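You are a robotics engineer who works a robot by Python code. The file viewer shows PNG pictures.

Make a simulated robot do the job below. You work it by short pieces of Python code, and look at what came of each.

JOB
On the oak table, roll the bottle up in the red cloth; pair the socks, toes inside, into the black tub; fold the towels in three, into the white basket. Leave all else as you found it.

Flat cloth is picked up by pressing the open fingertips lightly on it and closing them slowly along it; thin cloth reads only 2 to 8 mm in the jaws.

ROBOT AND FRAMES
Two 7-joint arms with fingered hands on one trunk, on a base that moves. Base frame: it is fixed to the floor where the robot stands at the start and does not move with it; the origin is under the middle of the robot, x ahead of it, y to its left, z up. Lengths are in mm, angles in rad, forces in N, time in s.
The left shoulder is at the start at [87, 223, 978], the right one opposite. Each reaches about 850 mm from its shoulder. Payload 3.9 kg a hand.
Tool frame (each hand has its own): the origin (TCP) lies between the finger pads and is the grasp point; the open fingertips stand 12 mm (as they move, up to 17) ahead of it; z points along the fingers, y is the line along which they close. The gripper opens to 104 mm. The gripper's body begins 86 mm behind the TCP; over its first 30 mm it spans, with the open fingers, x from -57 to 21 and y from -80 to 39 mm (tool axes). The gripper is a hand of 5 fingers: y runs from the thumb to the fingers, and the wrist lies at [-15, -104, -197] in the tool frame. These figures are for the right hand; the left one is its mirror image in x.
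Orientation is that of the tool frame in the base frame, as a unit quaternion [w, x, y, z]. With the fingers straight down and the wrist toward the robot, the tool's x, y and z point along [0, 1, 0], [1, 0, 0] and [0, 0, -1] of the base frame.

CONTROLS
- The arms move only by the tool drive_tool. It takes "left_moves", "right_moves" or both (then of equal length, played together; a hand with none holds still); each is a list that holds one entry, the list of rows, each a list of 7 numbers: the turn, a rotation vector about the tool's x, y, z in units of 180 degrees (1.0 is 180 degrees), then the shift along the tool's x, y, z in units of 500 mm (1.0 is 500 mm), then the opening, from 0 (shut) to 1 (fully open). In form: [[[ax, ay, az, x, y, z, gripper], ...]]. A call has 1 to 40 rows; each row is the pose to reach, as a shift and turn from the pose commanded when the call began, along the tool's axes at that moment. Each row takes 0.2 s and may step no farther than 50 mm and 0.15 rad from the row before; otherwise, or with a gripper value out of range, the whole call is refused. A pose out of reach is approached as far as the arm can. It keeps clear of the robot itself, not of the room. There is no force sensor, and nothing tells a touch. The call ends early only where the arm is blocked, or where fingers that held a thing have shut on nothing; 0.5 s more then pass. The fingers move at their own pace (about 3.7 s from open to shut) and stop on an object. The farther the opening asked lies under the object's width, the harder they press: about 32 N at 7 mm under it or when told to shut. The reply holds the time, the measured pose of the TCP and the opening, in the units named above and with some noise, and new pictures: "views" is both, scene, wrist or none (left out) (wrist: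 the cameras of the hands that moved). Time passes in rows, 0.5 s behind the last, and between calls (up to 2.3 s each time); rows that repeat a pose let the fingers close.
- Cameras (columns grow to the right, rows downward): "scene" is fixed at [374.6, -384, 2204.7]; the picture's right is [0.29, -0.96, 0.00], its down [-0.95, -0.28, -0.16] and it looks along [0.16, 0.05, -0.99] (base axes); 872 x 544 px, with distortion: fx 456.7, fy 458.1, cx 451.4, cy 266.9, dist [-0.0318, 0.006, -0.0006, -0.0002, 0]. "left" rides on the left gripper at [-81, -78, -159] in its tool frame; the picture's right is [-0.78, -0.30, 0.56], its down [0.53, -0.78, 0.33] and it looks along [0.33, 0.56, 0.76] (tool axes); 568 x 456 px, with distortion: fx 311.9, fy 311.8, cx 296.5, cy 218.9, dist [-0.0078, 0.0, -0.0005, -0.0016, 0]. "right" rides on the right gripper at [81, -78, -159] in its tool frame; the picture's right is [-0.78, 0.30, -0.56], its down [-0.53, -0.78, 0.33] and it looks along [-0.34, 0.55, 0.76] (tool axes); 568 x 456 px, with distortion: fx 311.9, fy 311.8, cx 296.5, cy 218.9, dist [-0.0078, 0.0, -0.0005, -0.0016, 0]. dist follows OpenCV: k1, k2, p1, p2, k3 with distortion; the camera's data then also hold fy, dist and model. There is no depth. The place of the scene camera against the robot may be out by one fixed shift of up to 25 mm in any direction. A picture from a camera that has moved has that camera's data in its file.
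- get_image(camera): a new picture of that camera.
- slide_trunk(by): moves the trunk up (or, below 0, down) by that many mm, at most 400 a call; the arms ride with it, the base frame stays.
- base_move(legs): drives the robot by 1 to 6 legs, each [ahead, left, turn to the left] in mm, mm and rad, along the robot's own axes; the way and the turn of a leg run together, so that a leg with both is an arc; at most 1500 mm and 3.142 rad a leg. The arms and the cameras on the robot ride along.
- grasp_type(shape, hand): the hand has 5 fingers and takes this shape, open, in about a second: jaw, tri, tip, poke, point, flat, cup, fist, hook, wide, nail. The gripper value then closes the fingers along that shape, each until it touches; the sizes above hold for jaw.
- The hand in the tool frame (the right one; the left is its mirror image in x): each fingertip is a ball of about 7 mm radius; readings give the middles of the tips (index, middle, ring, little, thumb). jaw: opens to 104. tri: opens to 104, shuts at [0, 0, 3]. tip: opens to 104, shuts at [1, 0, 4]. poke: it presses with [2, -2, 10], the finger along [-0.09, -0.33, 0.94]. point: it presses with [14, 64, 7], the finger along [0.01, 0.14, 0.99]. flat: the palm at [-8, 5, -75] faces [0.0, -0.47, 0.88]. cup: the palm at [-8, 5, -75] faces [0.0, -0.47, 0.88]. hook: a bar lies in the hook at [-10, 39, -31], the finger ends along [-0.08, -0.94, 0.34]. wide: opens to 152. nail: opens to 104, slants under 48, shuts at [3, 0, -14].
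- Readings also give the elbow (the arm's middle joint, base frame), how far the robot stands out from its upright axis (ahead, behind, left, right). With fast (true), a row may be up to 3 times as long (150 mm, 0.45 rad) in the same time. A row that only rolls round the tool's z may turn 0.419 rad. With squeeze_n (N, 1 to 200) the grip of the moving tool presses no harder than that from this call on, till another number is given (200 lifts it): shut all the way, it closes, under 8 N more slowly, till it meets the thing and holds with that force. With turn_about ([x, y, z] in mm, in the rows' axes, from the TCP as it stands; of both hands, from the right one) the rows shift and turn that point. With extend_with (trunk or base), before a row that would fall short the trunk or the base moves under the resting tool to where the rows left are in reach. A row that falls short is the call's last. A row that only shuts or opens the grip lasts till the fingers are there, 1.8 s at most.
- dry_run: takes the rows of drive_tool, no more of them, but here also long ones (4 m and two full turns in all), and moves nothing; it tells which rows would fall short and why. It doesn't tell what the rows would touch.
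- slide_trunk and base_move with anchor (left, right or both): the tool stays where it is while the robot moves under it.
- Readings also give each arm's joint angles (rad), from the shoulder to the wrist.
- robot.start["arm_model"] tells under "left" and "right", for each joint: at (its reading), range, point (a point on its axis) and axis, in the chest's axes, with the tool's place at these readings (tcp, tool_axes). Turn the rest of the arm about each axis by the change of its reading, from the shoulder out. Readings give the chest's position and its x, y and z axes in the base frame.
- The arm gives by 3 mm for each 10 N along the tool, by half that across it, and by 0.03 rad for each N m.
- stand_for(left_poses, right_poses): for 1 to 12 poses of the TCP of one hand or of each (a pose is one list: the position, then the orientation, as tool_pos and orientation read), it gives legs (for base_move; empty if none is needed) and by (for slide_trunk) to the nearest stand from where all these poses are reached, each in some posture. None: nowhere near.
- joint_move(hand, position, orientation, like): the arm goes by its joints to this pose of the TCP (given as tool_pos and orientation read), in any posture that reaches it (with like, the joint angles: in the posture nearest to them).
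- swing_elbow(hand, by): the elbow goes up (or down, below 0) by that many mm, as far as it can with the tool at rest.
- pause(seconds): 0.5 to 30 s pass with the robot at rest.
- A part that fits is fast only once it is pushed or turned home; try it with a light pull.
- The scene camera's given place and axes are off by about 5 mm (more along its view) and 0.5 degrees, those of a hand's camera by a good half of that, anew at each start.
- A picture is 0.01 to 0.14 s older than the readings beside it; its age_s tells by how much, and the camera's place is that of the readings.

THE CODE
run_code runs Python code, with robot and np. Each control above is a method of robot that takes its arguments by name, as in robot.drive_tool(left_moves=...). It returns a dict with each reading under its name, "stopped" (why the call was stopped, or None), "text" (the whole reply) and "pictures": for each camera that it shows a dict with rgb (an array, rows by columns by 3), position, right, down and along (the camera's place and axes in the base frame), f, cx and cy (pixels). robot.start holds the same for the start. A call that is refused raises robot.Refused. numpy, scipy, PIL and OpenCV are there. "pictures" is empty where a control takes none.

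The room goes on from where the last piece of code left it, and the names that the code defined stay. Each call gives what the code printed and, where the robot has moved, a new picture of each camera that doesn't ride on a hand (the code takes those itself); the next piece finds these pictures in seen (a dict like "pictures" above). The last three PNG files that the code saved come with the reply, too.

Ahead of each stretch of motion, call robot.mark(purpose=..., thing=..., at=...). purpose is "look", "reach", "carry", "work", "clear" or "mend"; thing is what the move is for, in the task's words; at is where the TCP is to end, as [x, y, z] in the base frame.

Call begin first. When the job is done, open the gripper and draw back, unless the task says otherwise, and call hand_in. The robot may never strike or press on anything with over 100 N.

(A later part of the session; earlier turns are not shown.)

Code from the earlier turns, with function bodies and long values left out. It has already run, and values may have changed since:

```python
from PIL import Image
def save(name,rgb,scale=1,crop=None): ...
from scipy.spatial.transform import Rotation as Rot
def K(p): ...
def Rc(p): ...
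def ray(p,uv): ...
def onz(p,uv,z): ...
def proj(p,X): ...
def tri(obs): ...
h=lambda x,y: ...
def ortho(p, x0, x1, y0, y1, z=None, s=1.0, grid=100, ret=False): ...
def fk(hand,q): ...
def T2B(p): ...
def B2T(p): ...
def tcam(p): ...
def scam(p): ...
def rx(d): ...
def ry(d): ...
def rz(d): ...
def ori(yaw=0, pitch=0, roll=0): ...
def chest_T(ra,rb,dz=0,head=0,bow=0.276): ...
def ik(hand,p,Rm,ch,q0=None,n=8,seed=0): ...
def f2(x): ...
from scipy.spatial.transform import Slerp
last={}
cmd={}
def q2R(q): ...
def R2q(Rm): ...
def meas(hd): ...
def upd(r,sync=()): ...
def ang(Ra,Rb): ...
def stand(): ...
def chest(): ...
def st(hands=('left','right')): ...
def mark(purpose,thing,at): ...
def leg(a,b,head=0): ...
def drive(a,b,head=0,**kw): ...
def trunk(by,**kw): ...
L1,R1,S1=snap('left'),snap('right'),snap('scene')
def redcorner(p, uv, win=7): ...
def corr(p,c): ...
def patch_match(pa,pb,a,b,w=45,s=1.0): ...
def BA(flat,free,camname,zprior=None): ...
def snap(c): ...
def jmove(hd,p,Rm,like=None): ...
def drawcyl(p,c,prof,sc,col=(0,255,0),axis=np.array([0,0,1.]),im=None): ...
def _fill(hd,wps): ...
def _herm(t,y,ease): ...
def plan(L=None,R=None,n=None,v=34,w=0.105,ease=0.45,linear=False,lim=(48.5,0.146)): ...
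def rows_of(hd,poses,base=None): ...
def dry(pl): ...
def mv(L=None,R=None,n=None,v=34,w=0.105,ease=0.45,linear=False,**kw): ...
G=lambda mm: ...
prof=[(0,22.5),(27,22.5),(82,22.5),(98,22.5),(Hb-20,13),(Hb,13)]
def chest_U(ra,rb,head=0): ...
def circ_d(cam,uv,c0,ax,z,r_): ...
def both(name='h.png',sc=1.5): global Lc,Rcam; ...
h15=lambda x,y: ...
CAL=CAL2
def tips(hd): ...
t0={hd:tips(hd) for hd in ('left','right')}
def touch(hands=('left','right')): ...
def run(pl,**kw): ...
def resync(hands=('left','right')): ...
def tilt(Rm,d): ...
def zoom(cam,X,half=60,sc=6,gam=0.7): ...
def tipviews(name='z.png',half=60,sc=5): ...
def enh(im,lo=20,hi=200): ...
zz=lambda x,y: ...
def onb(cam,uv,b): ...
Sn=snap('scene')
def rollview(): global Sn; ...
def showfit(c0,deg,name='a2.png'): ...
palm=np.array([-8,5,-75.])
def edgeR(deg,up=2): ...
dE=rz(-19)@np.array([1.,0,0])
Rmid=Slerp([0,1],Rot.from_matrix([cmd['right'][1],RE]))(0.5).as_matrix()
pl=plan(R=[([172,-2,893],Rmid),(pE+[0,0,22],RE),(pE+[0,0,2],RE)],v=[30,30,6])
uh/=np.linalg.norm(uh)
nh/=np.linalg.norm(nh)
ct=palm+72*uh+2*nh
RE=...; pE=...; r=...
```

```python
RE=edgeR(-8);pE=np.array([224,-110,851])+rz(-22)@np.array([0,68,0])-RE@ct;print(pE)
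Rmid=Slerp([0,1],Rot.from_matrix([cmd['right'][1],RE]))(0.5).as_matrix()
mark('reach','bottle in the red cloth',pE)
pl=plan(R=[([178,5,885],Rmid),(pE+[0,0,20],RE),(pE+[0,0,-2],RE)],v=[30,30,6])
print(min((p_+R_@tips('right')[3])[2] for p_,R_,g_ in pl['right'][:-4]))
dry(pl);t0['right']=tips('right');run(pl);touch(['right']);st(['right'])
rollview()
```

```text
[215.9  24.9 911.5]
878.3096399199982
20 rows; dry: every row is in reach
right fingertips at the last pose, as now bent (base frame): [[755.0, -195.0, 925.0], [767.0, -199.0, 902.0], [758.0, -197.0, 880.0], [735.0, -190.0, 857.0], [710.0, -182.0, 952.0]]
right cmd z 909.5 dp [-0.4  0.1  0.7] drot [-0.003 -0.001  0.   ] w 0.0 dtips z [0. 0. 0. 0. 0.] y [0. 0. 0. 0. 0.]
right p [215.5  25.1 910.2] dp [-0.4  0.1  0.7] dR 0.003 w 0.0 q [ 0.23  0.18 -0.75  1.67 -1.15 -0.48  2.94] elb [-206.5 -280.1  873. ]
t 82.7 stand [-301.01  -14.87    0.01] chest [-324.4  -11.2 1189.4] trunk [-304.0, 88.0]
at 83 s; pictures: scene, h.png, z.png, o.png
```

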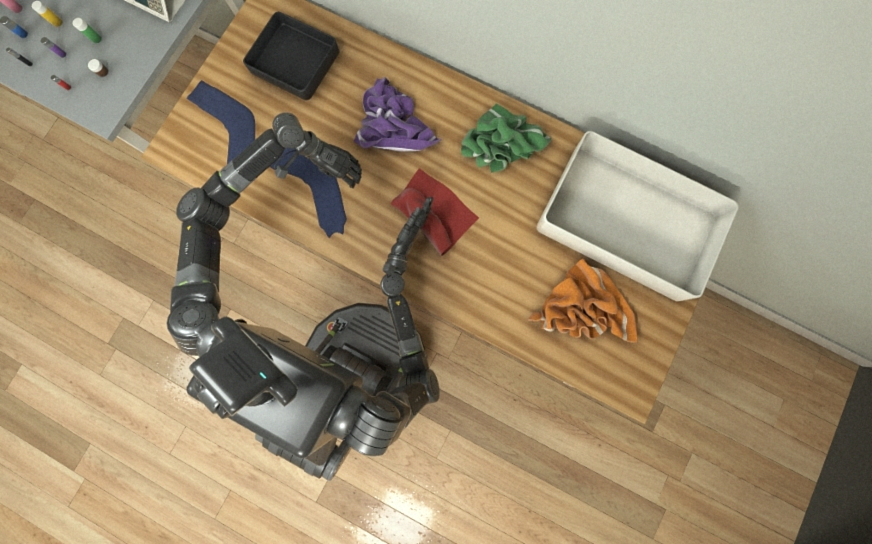

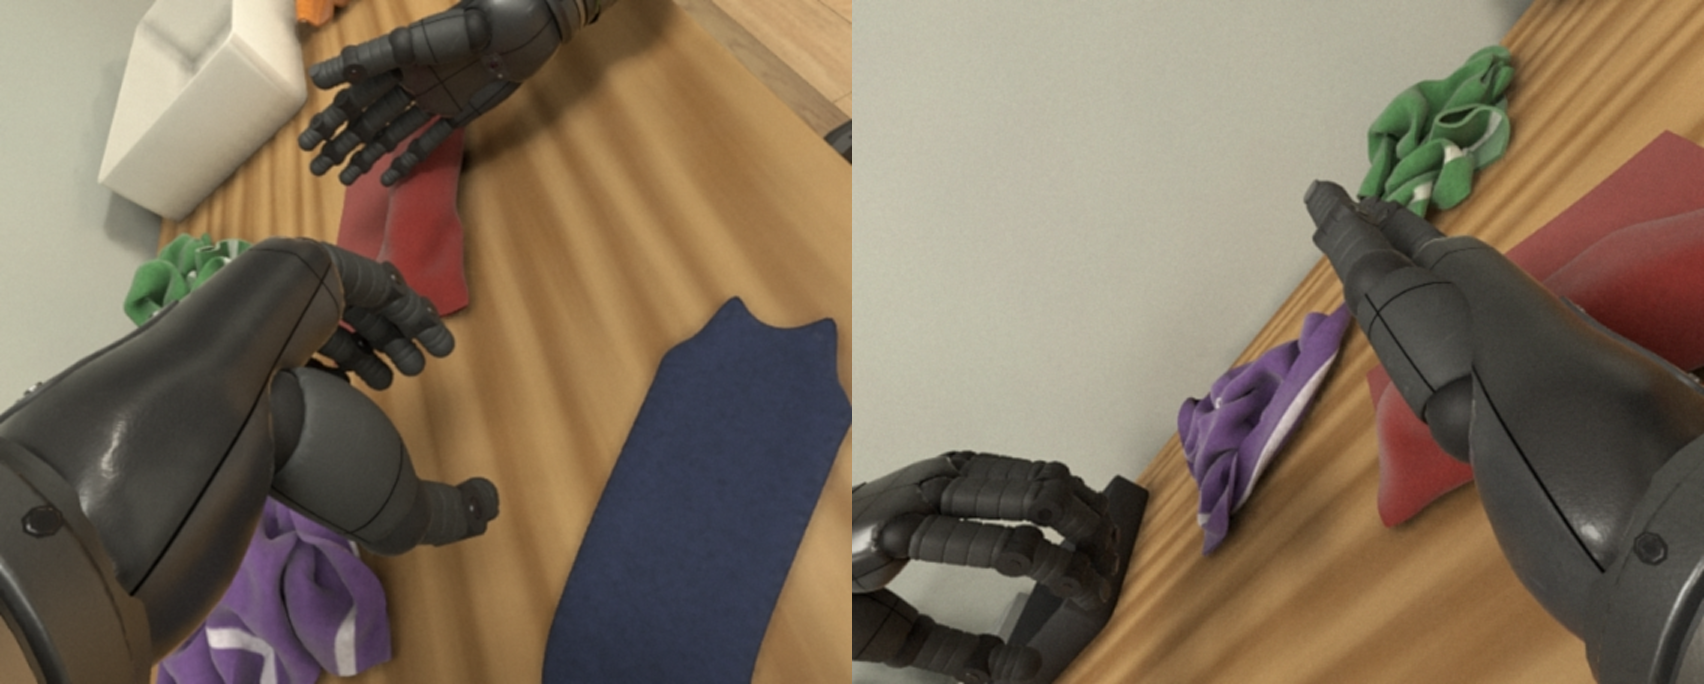

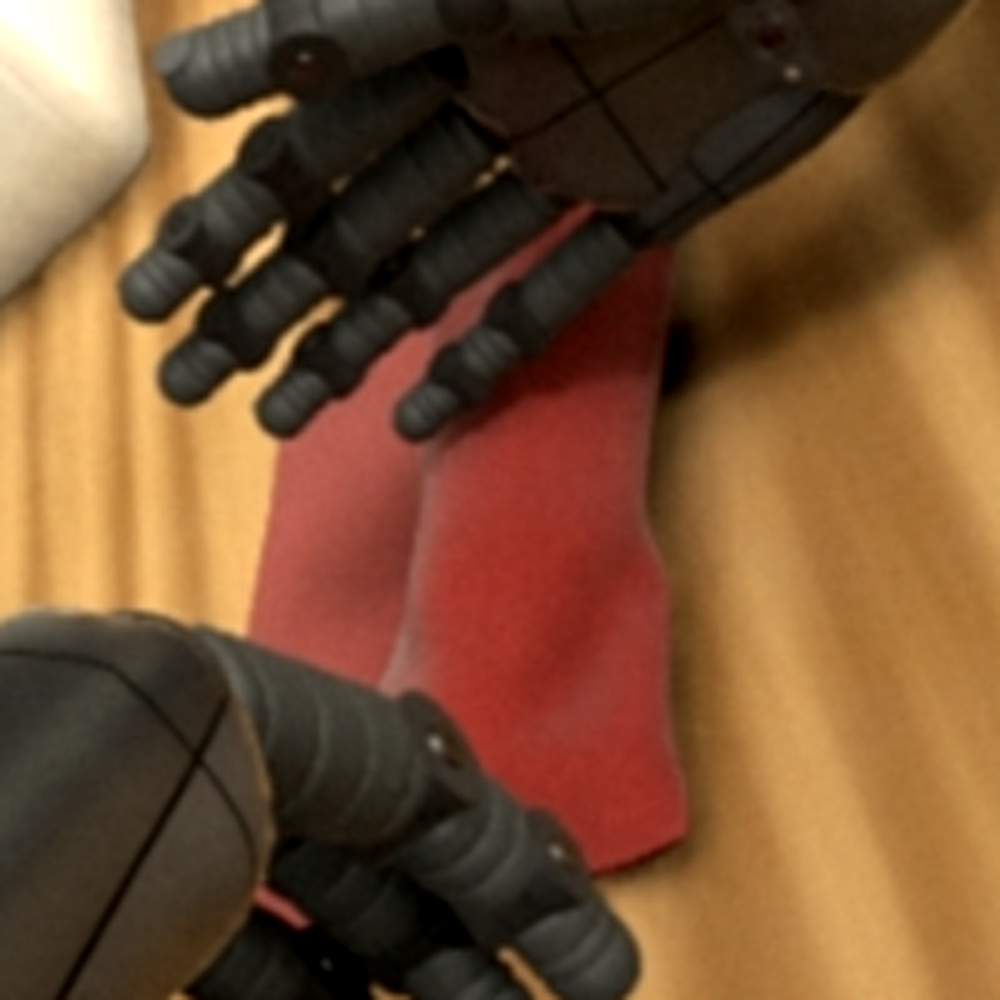

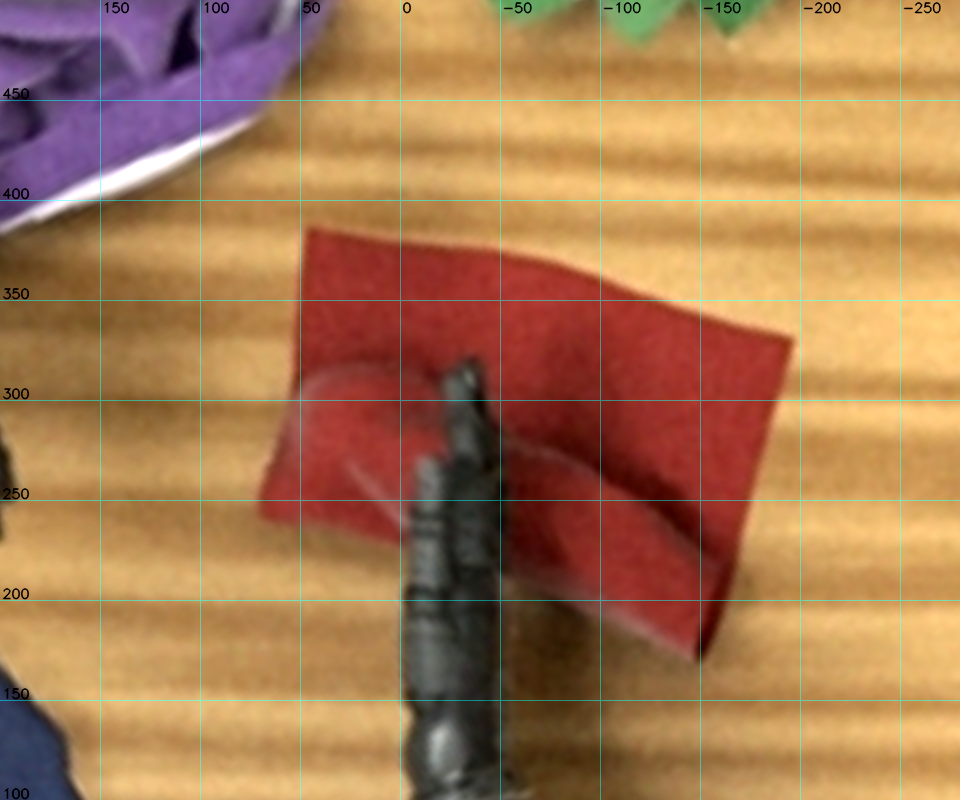

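```python
pE2=pE+[0,0,-7]
mv(R=[(pE2,RE)],n=[2]);touch(['right'])
pl=plan(R=[(pE2+dE*250,RE)],v=13);r=dry(pl)
```

```text
right cmd z 904.5 dp [0.1 0.9 1.1] drot [-0.001  0.001  0.001] w 0.0 dtips z [0. 0. 0. 0. 0.] y [0. 0. 0. 0. 0.]
20 rows; dry: every row is in reach
right fingertips at the last pose, as now bent (base frame): [[973.0, -319.0, 920.0], [984.0, -323.0, 898.0], [975.0, -320.0, 875.0], [953.0, -313.0, 853.0], [928.0, -305.0, 948.0]]
at 83 s; pictures: scene
```

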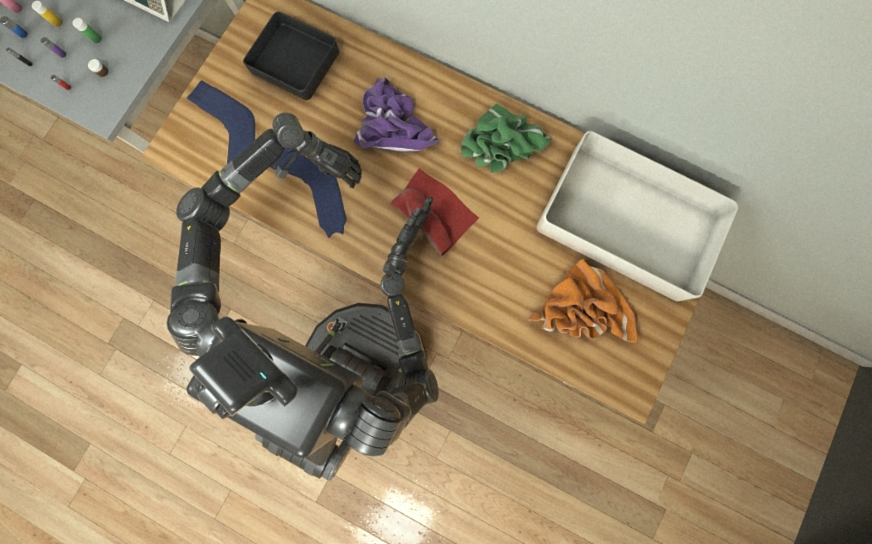

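```python
pE2=pE+[0,0,-10]
mark('work','bottle in the red cloth',pE2+dE*250)
mv(R=[(pE2+dE*2,RE),(pE2+dE*115,RE)],n=[2,10]);touch(['right']);st(['right']);print(tips('right')[3])
rollview()
```

```text
right cmd z 901.5 dp [-0.   0.7  0.4] drot [-0.003 -0.001  0.   ] w 0.0 dtips z [0. 0. 0. 0. 0.] y [0. 0. 0. 0. 0.]
right p [324.6 -11.8 901.9] dp [-0.   0.7  0.4] dR 0.003 w 0.0 q [ 0.37  0.   -0.41  1.31 -1.29 -0.11  2.98] elb [-156.4 -227.8  886. ]
t 86.2 stand [-301.01  -14.87    0.01] chest [-323.6  -10.9 1189.2] trunk [-304.0, 88.0]
[-55.   76.1 -36.2]
at 86 s; pictures: scene, h.png, z.png, o.png
```

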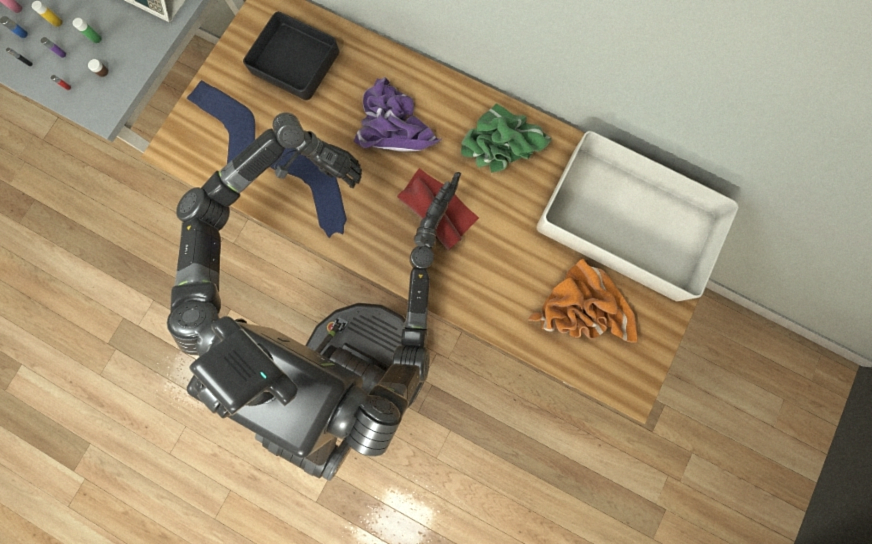

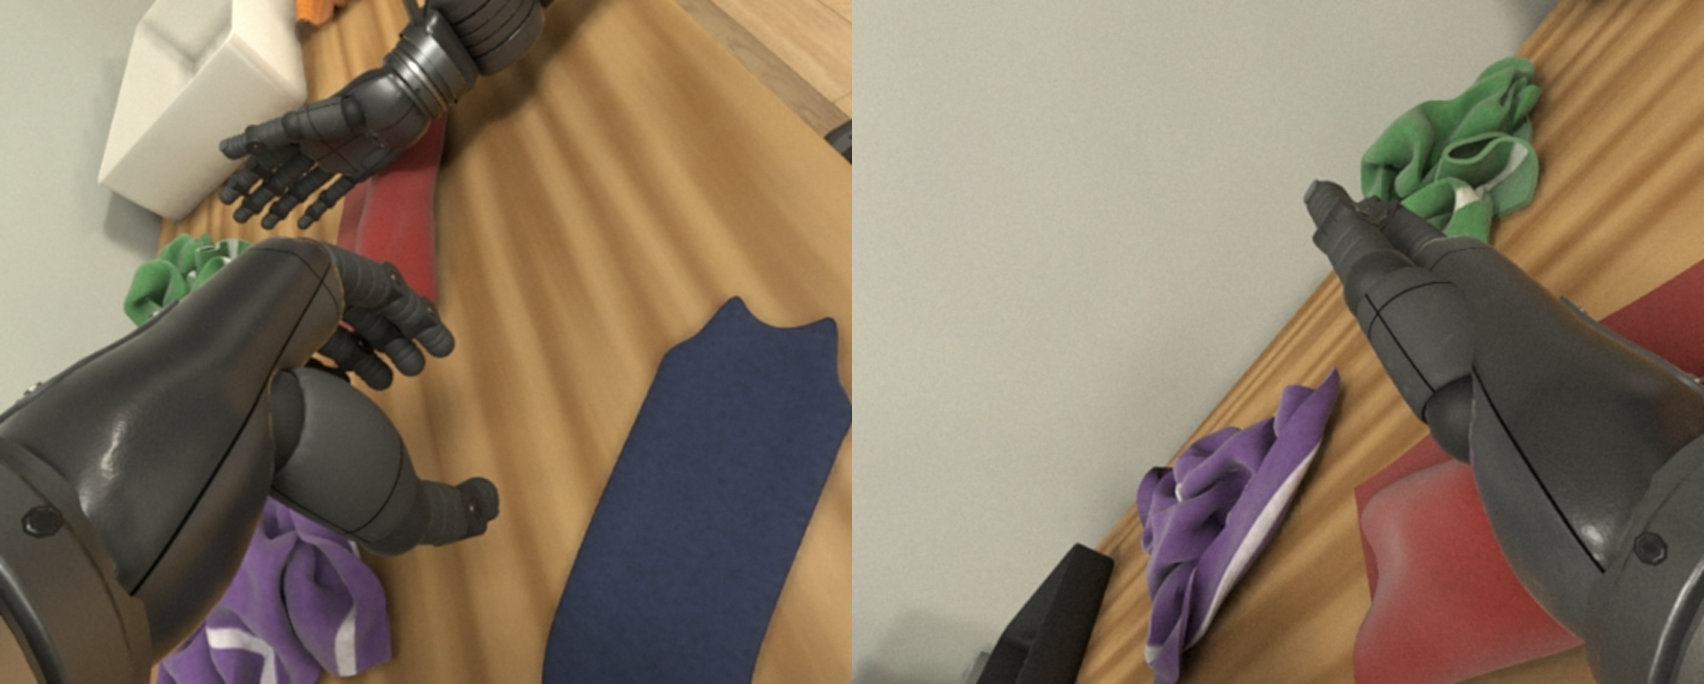

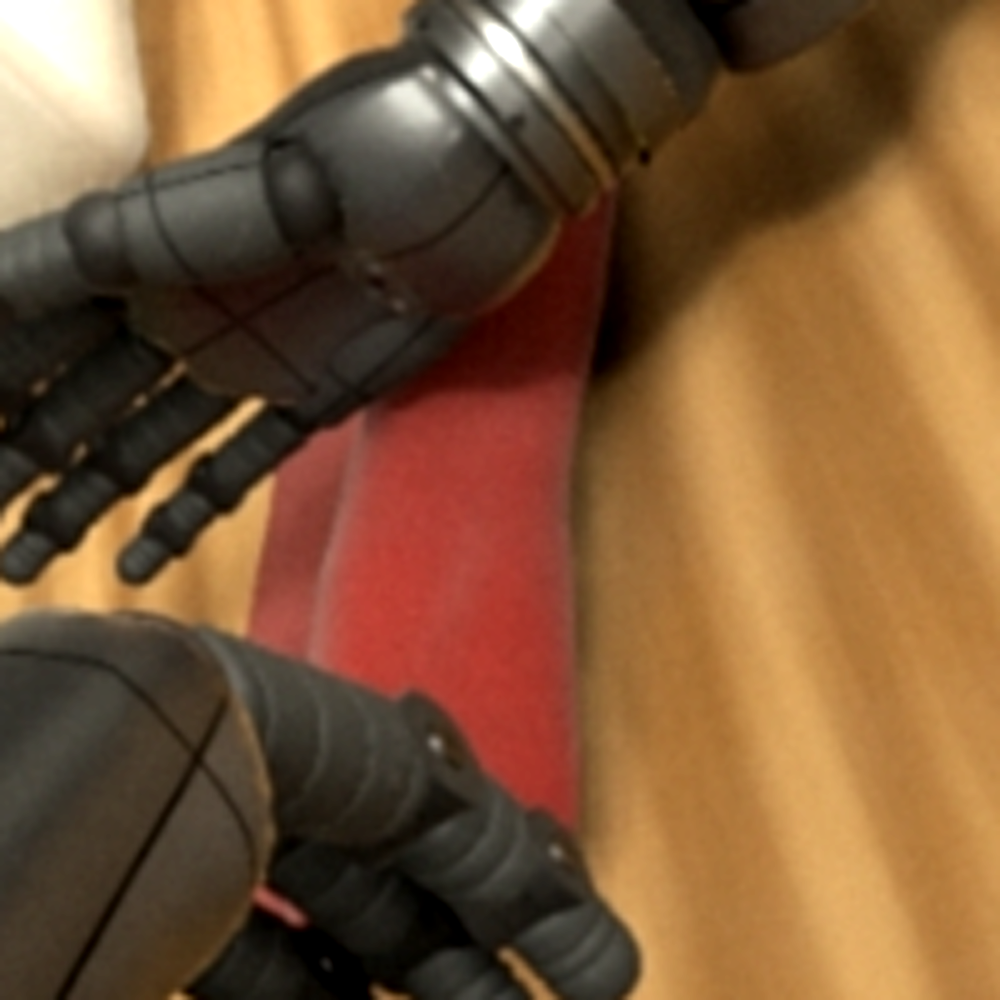

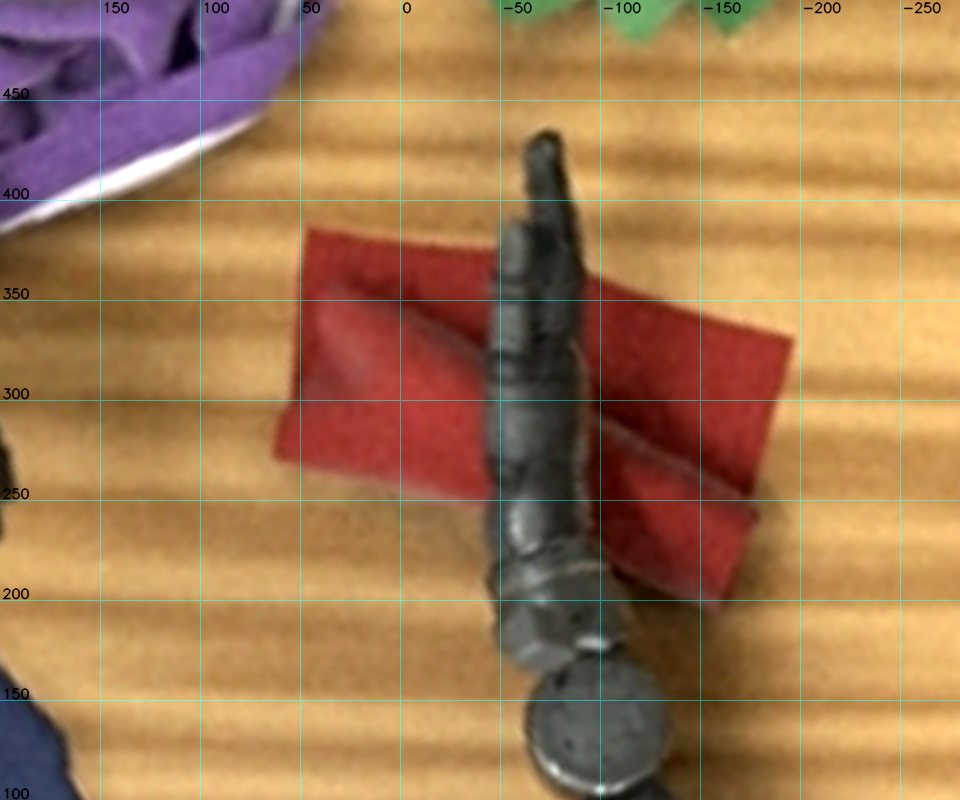

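```python
mark('reach','bottle in the red cloth',pE2+dE*26)
pE3=pE+dE*24+[0,0,-14]
mv(R=[(pE2+dE*110+[0,0,14],RE),(pE2+dE*35+[0,0,14],RE),(pE3+[0,0,8],RE),(pE3,RE)],v=[12,25,10,4]);touch(['right']);st(['right']);print(tips('right')[3])
rollview()
```

```text
right cmd z 897.5 dp [-0.6  0.9  1.2] drot [ 0.002  0.003 -0.006] w 0.0 dtips z [0.  0.  0.  0.2 0. ] y [0.  0.  0.  0.4 0. ]
right p [238.   18.1 898.7] dp [-0.6  0.9  1.2] dR 0.007 w 0.0 q [ 0.14  0.   -0.49  1.57 -1.21 -0.21  2.81] elb [-227.9 -226.1  866. ]
t 88.4 stand [-301.01  -14.87    0.01] chest [-324.7  -11.  1189.5] trunk [-304.0, 88.0]
[-53.4  76.5 -36. ]
at 88 s; pictures: scene, h.png, z.png, o.png
```

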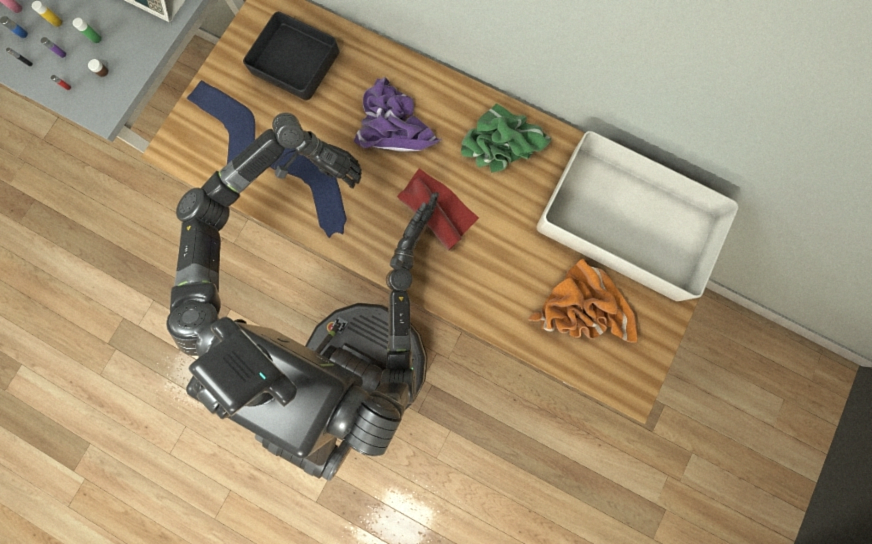

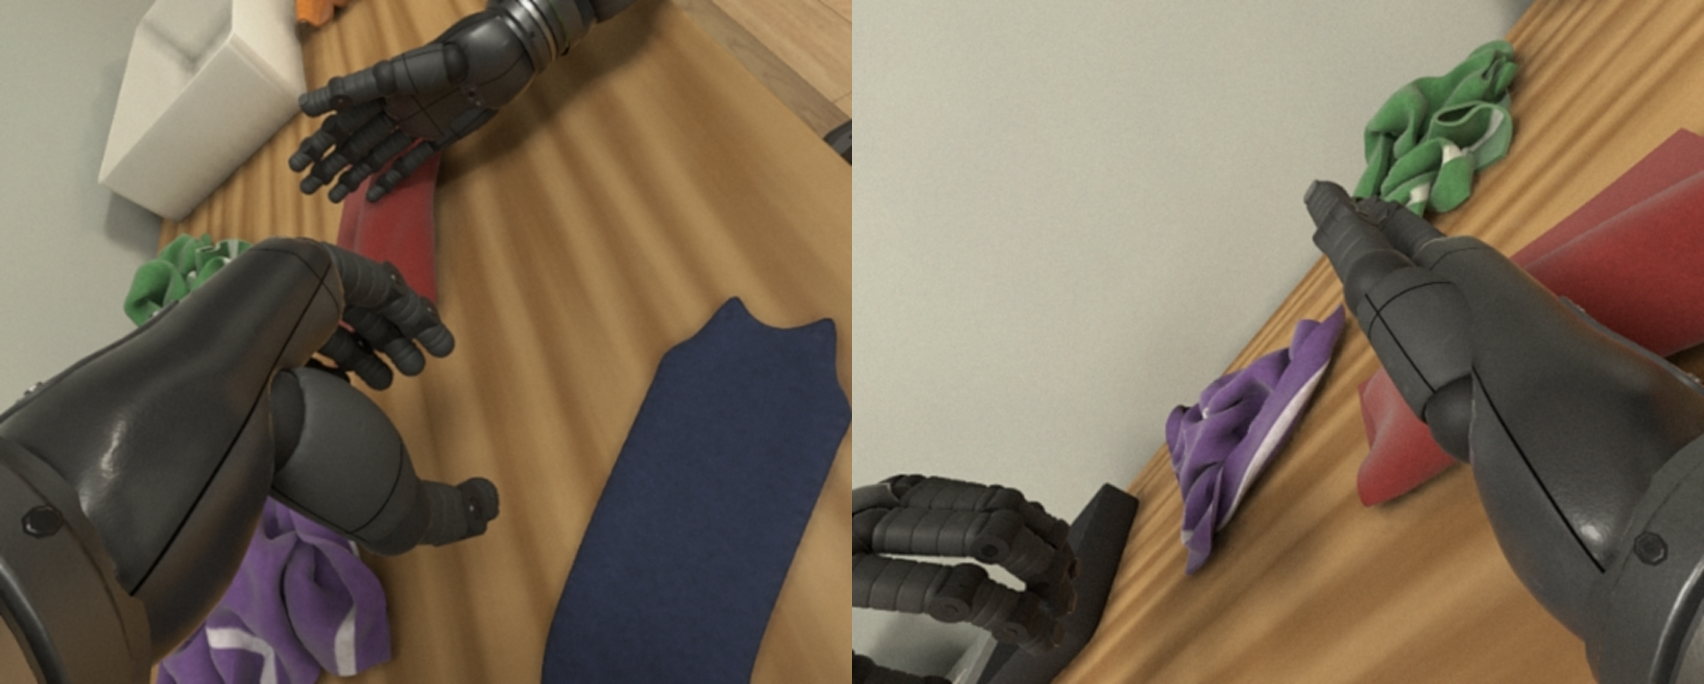

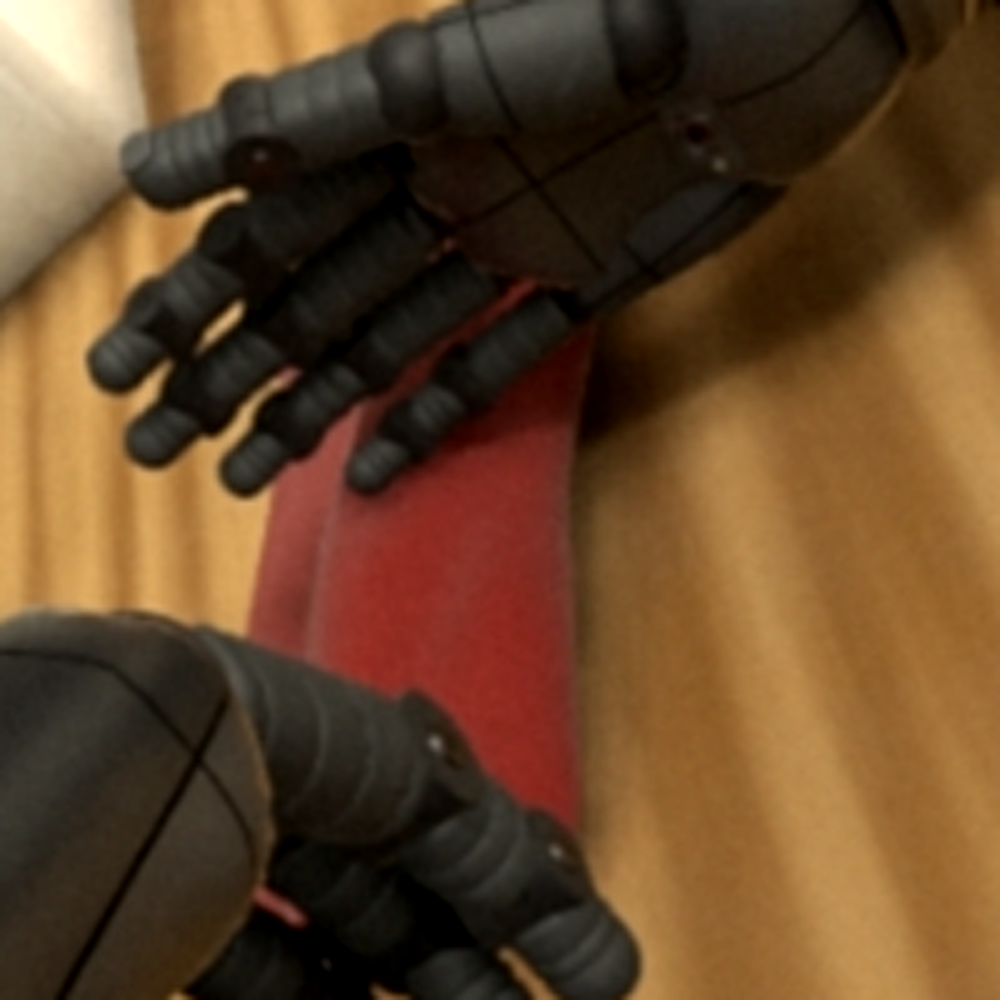

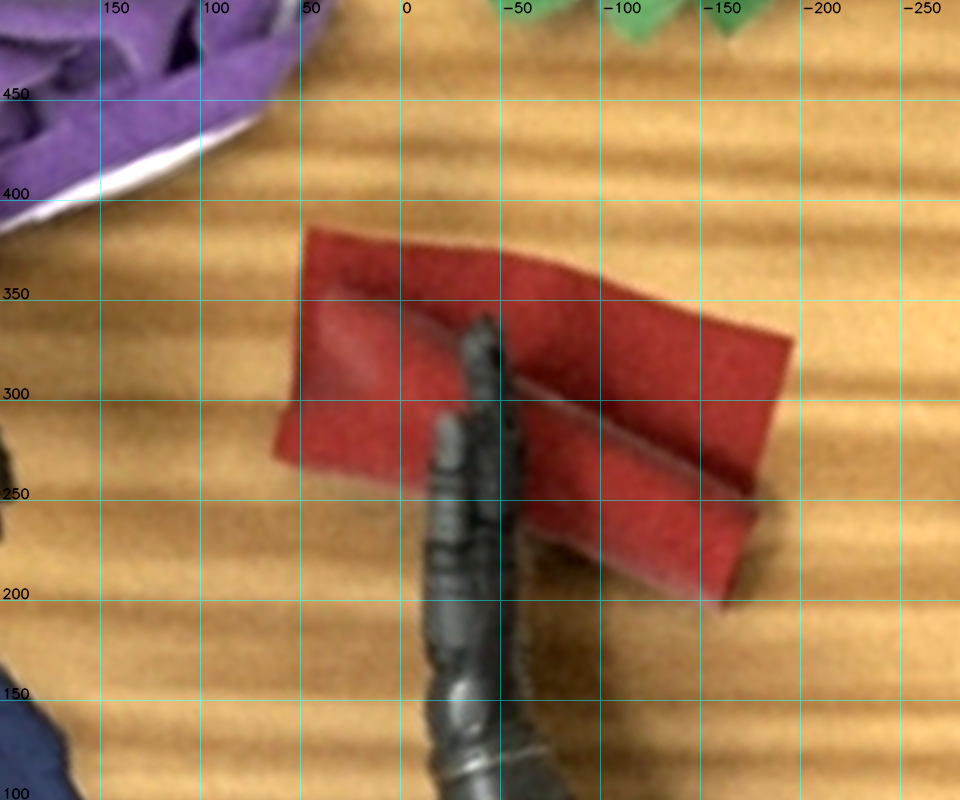

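```python
mark('work','bottle in the red cloth',pE3+dE*185)
dE=rz(-18)@np.array([1.,0,0])
pl=plan(R=[(pE3+dE*60+[0,0,-2],RE),(pE3+dE*150+[0,0,-2],RE)],v=12);dry(pl);run(pl);touch(['right']);st(['right']);print(tips('right')[3])
rollview()
```

```text
13 rows; dry: every row is in reach
right fingertips at the last pose, as now bent (base frame): [[908.0, -279.0, 911.0], [919.0, -283.0, 889.0], [910.0, -280.0, 866.0], [888.0, -273.0, 845.0], [863.0, -266.0, 938.0]]
right cmd z 895.5 dp [0.1 1.5 3.1] drot [ 0.005 -0.016 -0.014] w 0.0 dtips z [0. 0. 0. 0. 0.] y [ 0.   0.   0.  -0.9  0. ]
right p [381.4 -27.8 898.6] dp [0.1 1.5 3.1] dR 0.021 w 0.0 q [ 0.52 -0.11 -0.18  1.03 -0.88  0.1   2.41] elb [-112.9 -194.1  912. ]
t 91.6 stand [-301.01  -14.87    0.01] chest [-324.6  -11.1 1189.4] trunk [-304.0, 88.0]
[-55.2  75.2 -36.2]
at 92 s; pictures: scene, h.png, z.png, o.png
```

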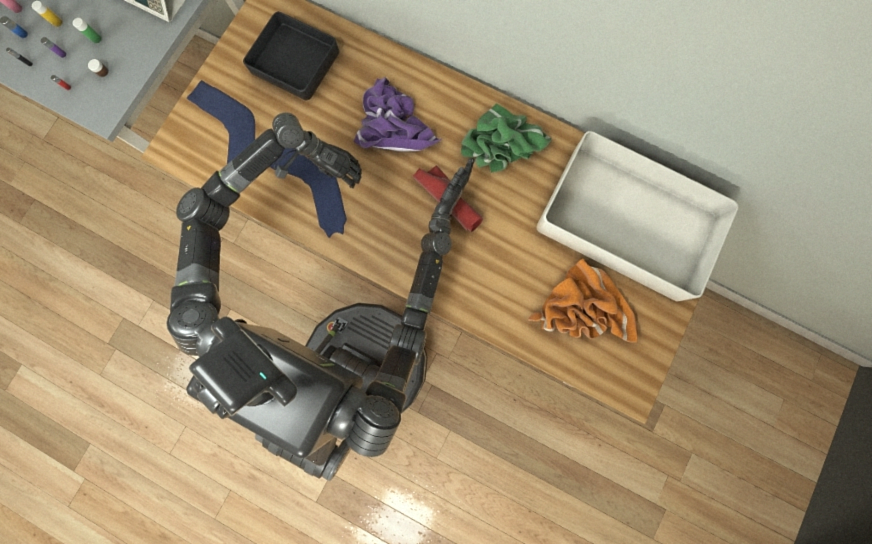

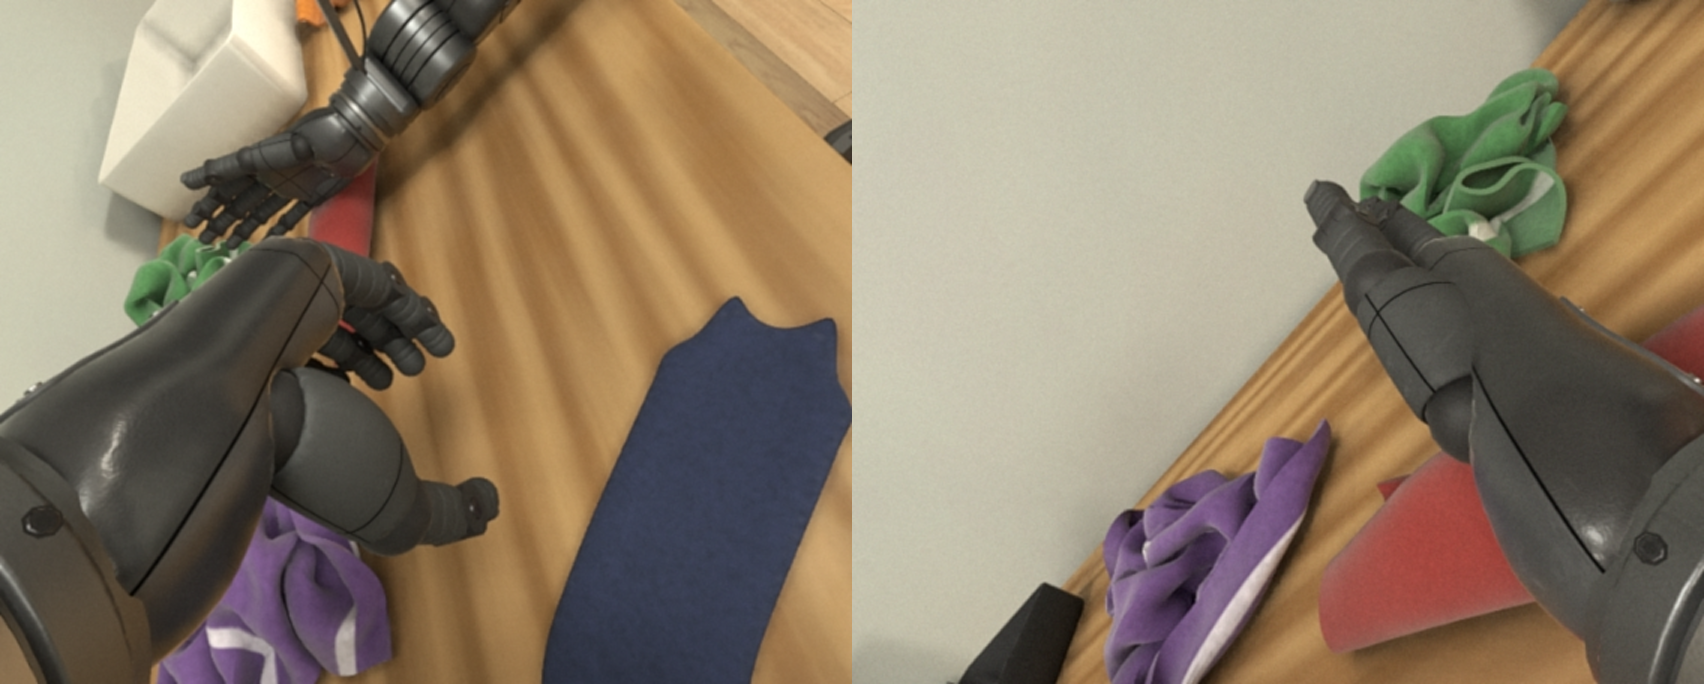

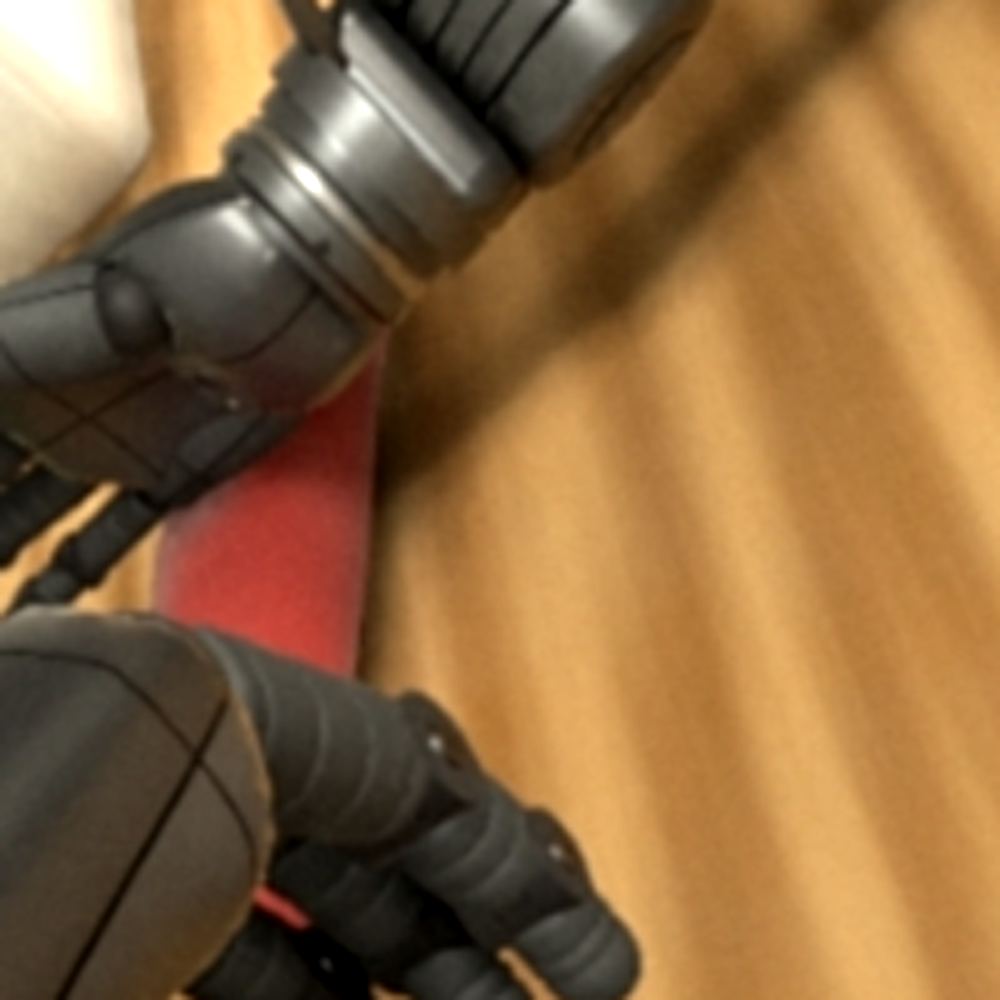

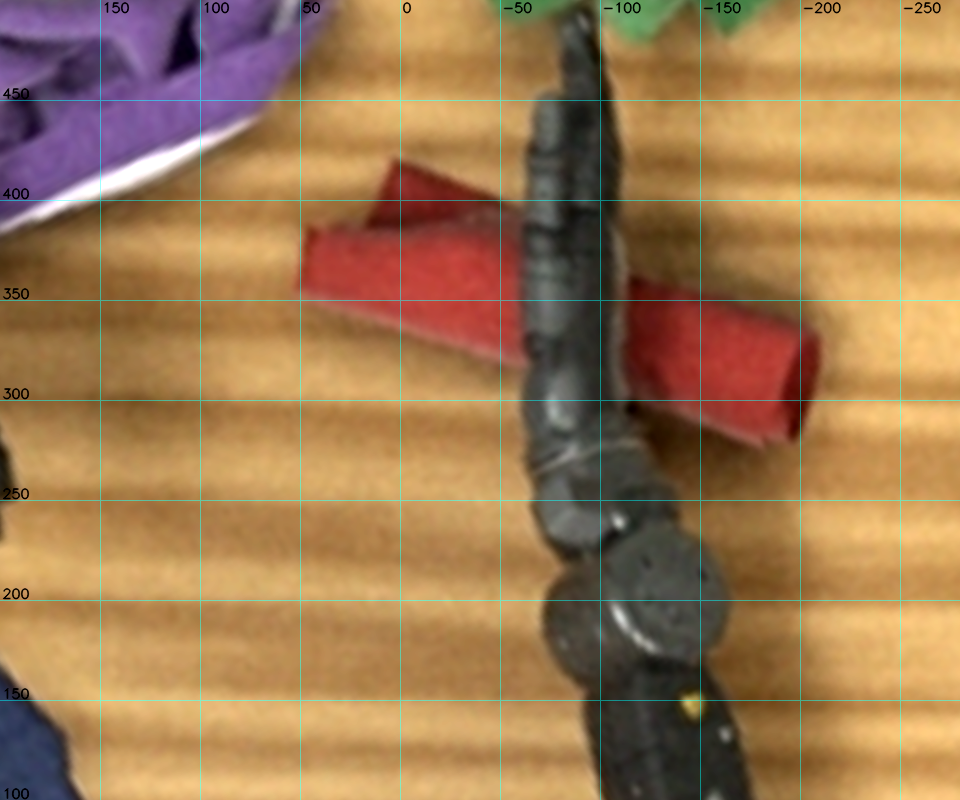

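```python
pl=plan(R=[(pE3+dE*202+[0,0,-1],RE)],v=10);dry(pl);run(pl);touch(['right']);st(['right']);print(tips('right')[3])
rollview()
```

```text
6 rows; dry: every row is in reach
right fingertips at the last pose, as now bent (base frame): [[954.0, -304.0, 912.0], [965.0, -308.0, 890.0], [956.0, -305.0, 867.0], [933.0, -298.0, 844.0], [908.0, -290.0, 940.0]]
right cmd z 896.5 dp [0.8 1.2 0.7] drot [ 0.005 -0.005 -0.002] w 0.0 dtips z [ 0.   0.   0.  -0.7  0. ] y [ 0.   0.   0.  -0.7  0. ]
right p [431.6 -44.1 897.2] dp [0.8 1.2 0.7] dR 0.008 w 0.0 q [ 0.73 -0.13 -0.06  0.68 -0.67  0.26  2.15] elb [ -59.9 -189.1  953. ]
t 93.3 stand [-301.01  -14.87    0.01] chest [-323.4  -11.1 1189. ] trunk [-304.0, 88.0]
[-55.4  75.4 -36.9]
at 93 s; pictures: scene, h.png, z.png, o.png
```

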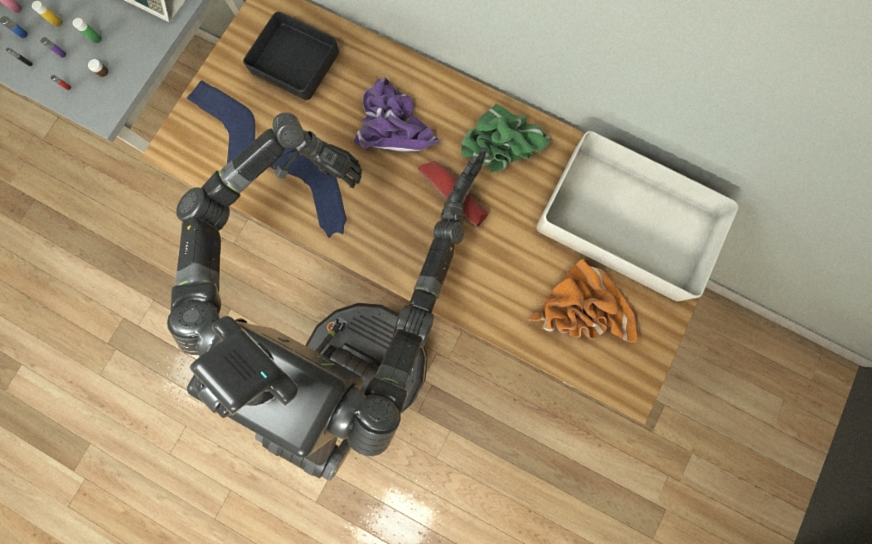

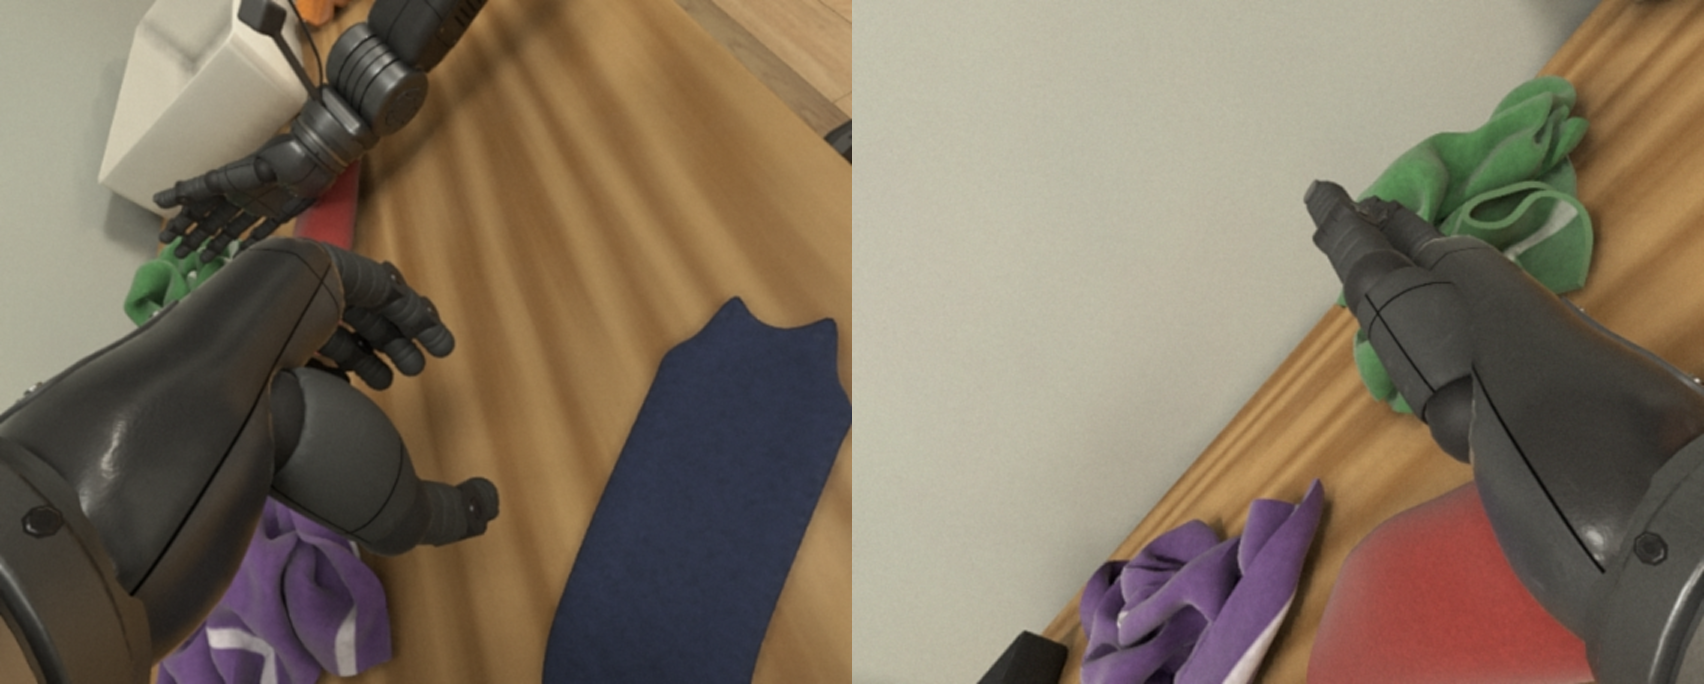

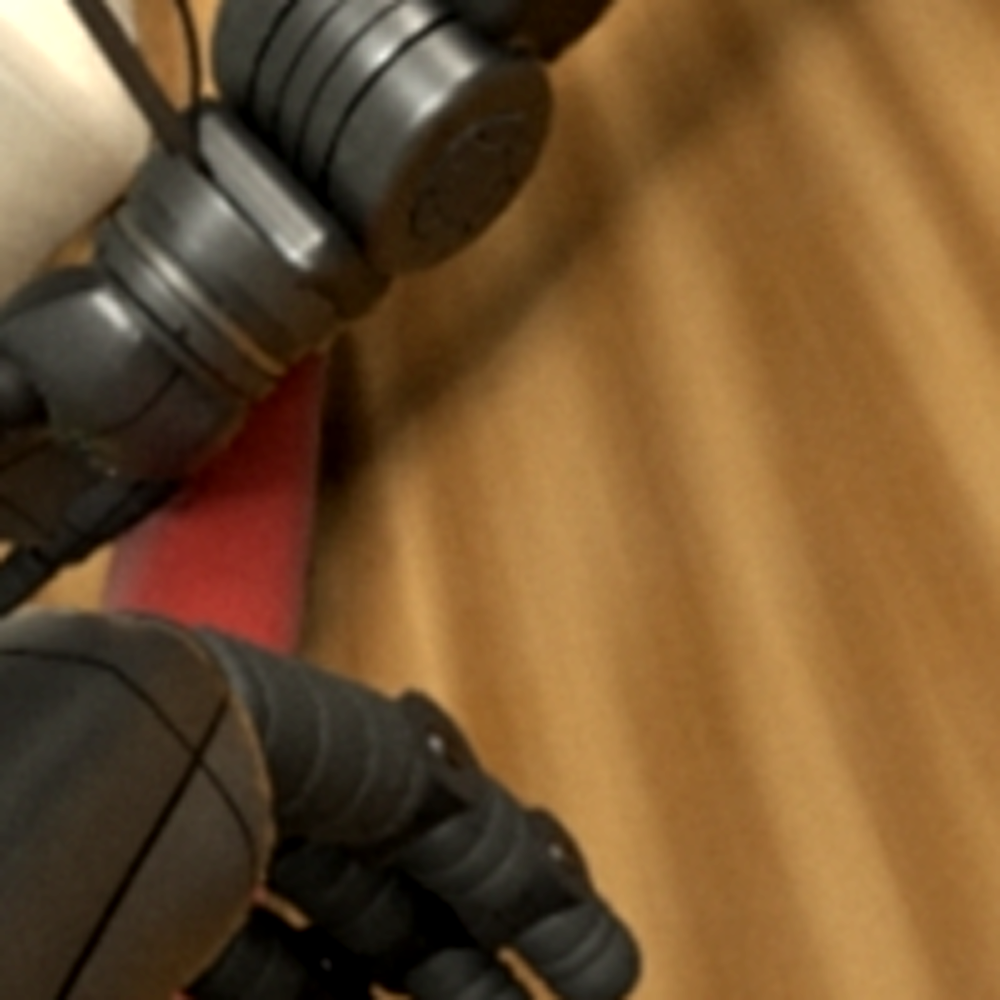

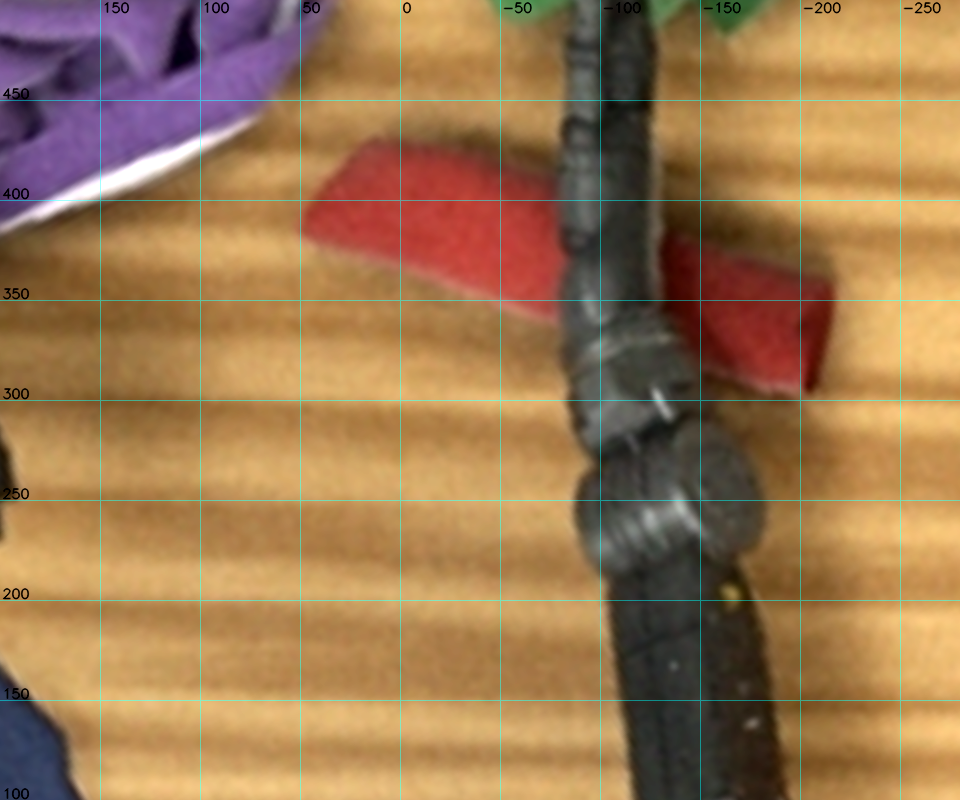

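```python
mark('clear','bottle in the red cloth',[130,-20,960])
p0=cmd['right'][0].copy()
Rend=ori(75)
Rm1=Slerp([0,1],Rot.from_matrix([RE,Rend]))
pl=plan(R=[(p0+[-2,0,35],RE),([330,-40,985],Rm1(0.25).as_matrix()),([140,-130,930],Rend)],v=[12,34,34])
dry(pl)
q=np.array(last['right_joint angles'])
for p_,R_,g_ in pl['right'][::3]:
    x=ik('right',p_,R_,chest(),q0=q,n=1);q=x['q'];print(round(x['err']),f2(q))
S1c=corr(S1,CAL['scene'])
Image.fromarray(enh(ortho(S1c,-20,760,100,1200,z=802,s=1.4,grid=50),0,230)).save('o.png')
```

```text
26 rows; dry: every row is in reach
right fingertips at the last pose, as now bent (base frame): [[635.0, -156.0, 955.0], [660.0, -157.0, 950.0], [676.0, -174.0, 955.0], [686.0, -204.0, 968.0], [591.0, -179.0, 977.0]]
0 [ 0.75 -0.01 -0.42  0.71  0.23  0.2   1.6 ]
0 [ 0.71  0.04 -0.43  0.93  0.48  0.05  1.35]
0 [ 0.7   0.31 -0.67  1.28  0.64 -0.1   1.28]
0 [ 0.91  0.6  -1.08  1.46  0.87 -0.05  1.18]
0 [ 1.34  0.75 -1.68  1.54  0.75  0.12  1.42]
0 [ 1.62  0.78 -1.99  1.6   0.16  0.23  1.9 ]
0 [ 1.76  0.79 -2.11  1.66 -0.38  0.34  2.23]
0 [ 1.77  0.82 -2.04  1.74 -0.9   0.51  2.51]
0 [ 1.58  0.87 -1.74  1.81 -1.31  0.77  2.67]
at 93 s; pictures: scene, o.png
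```

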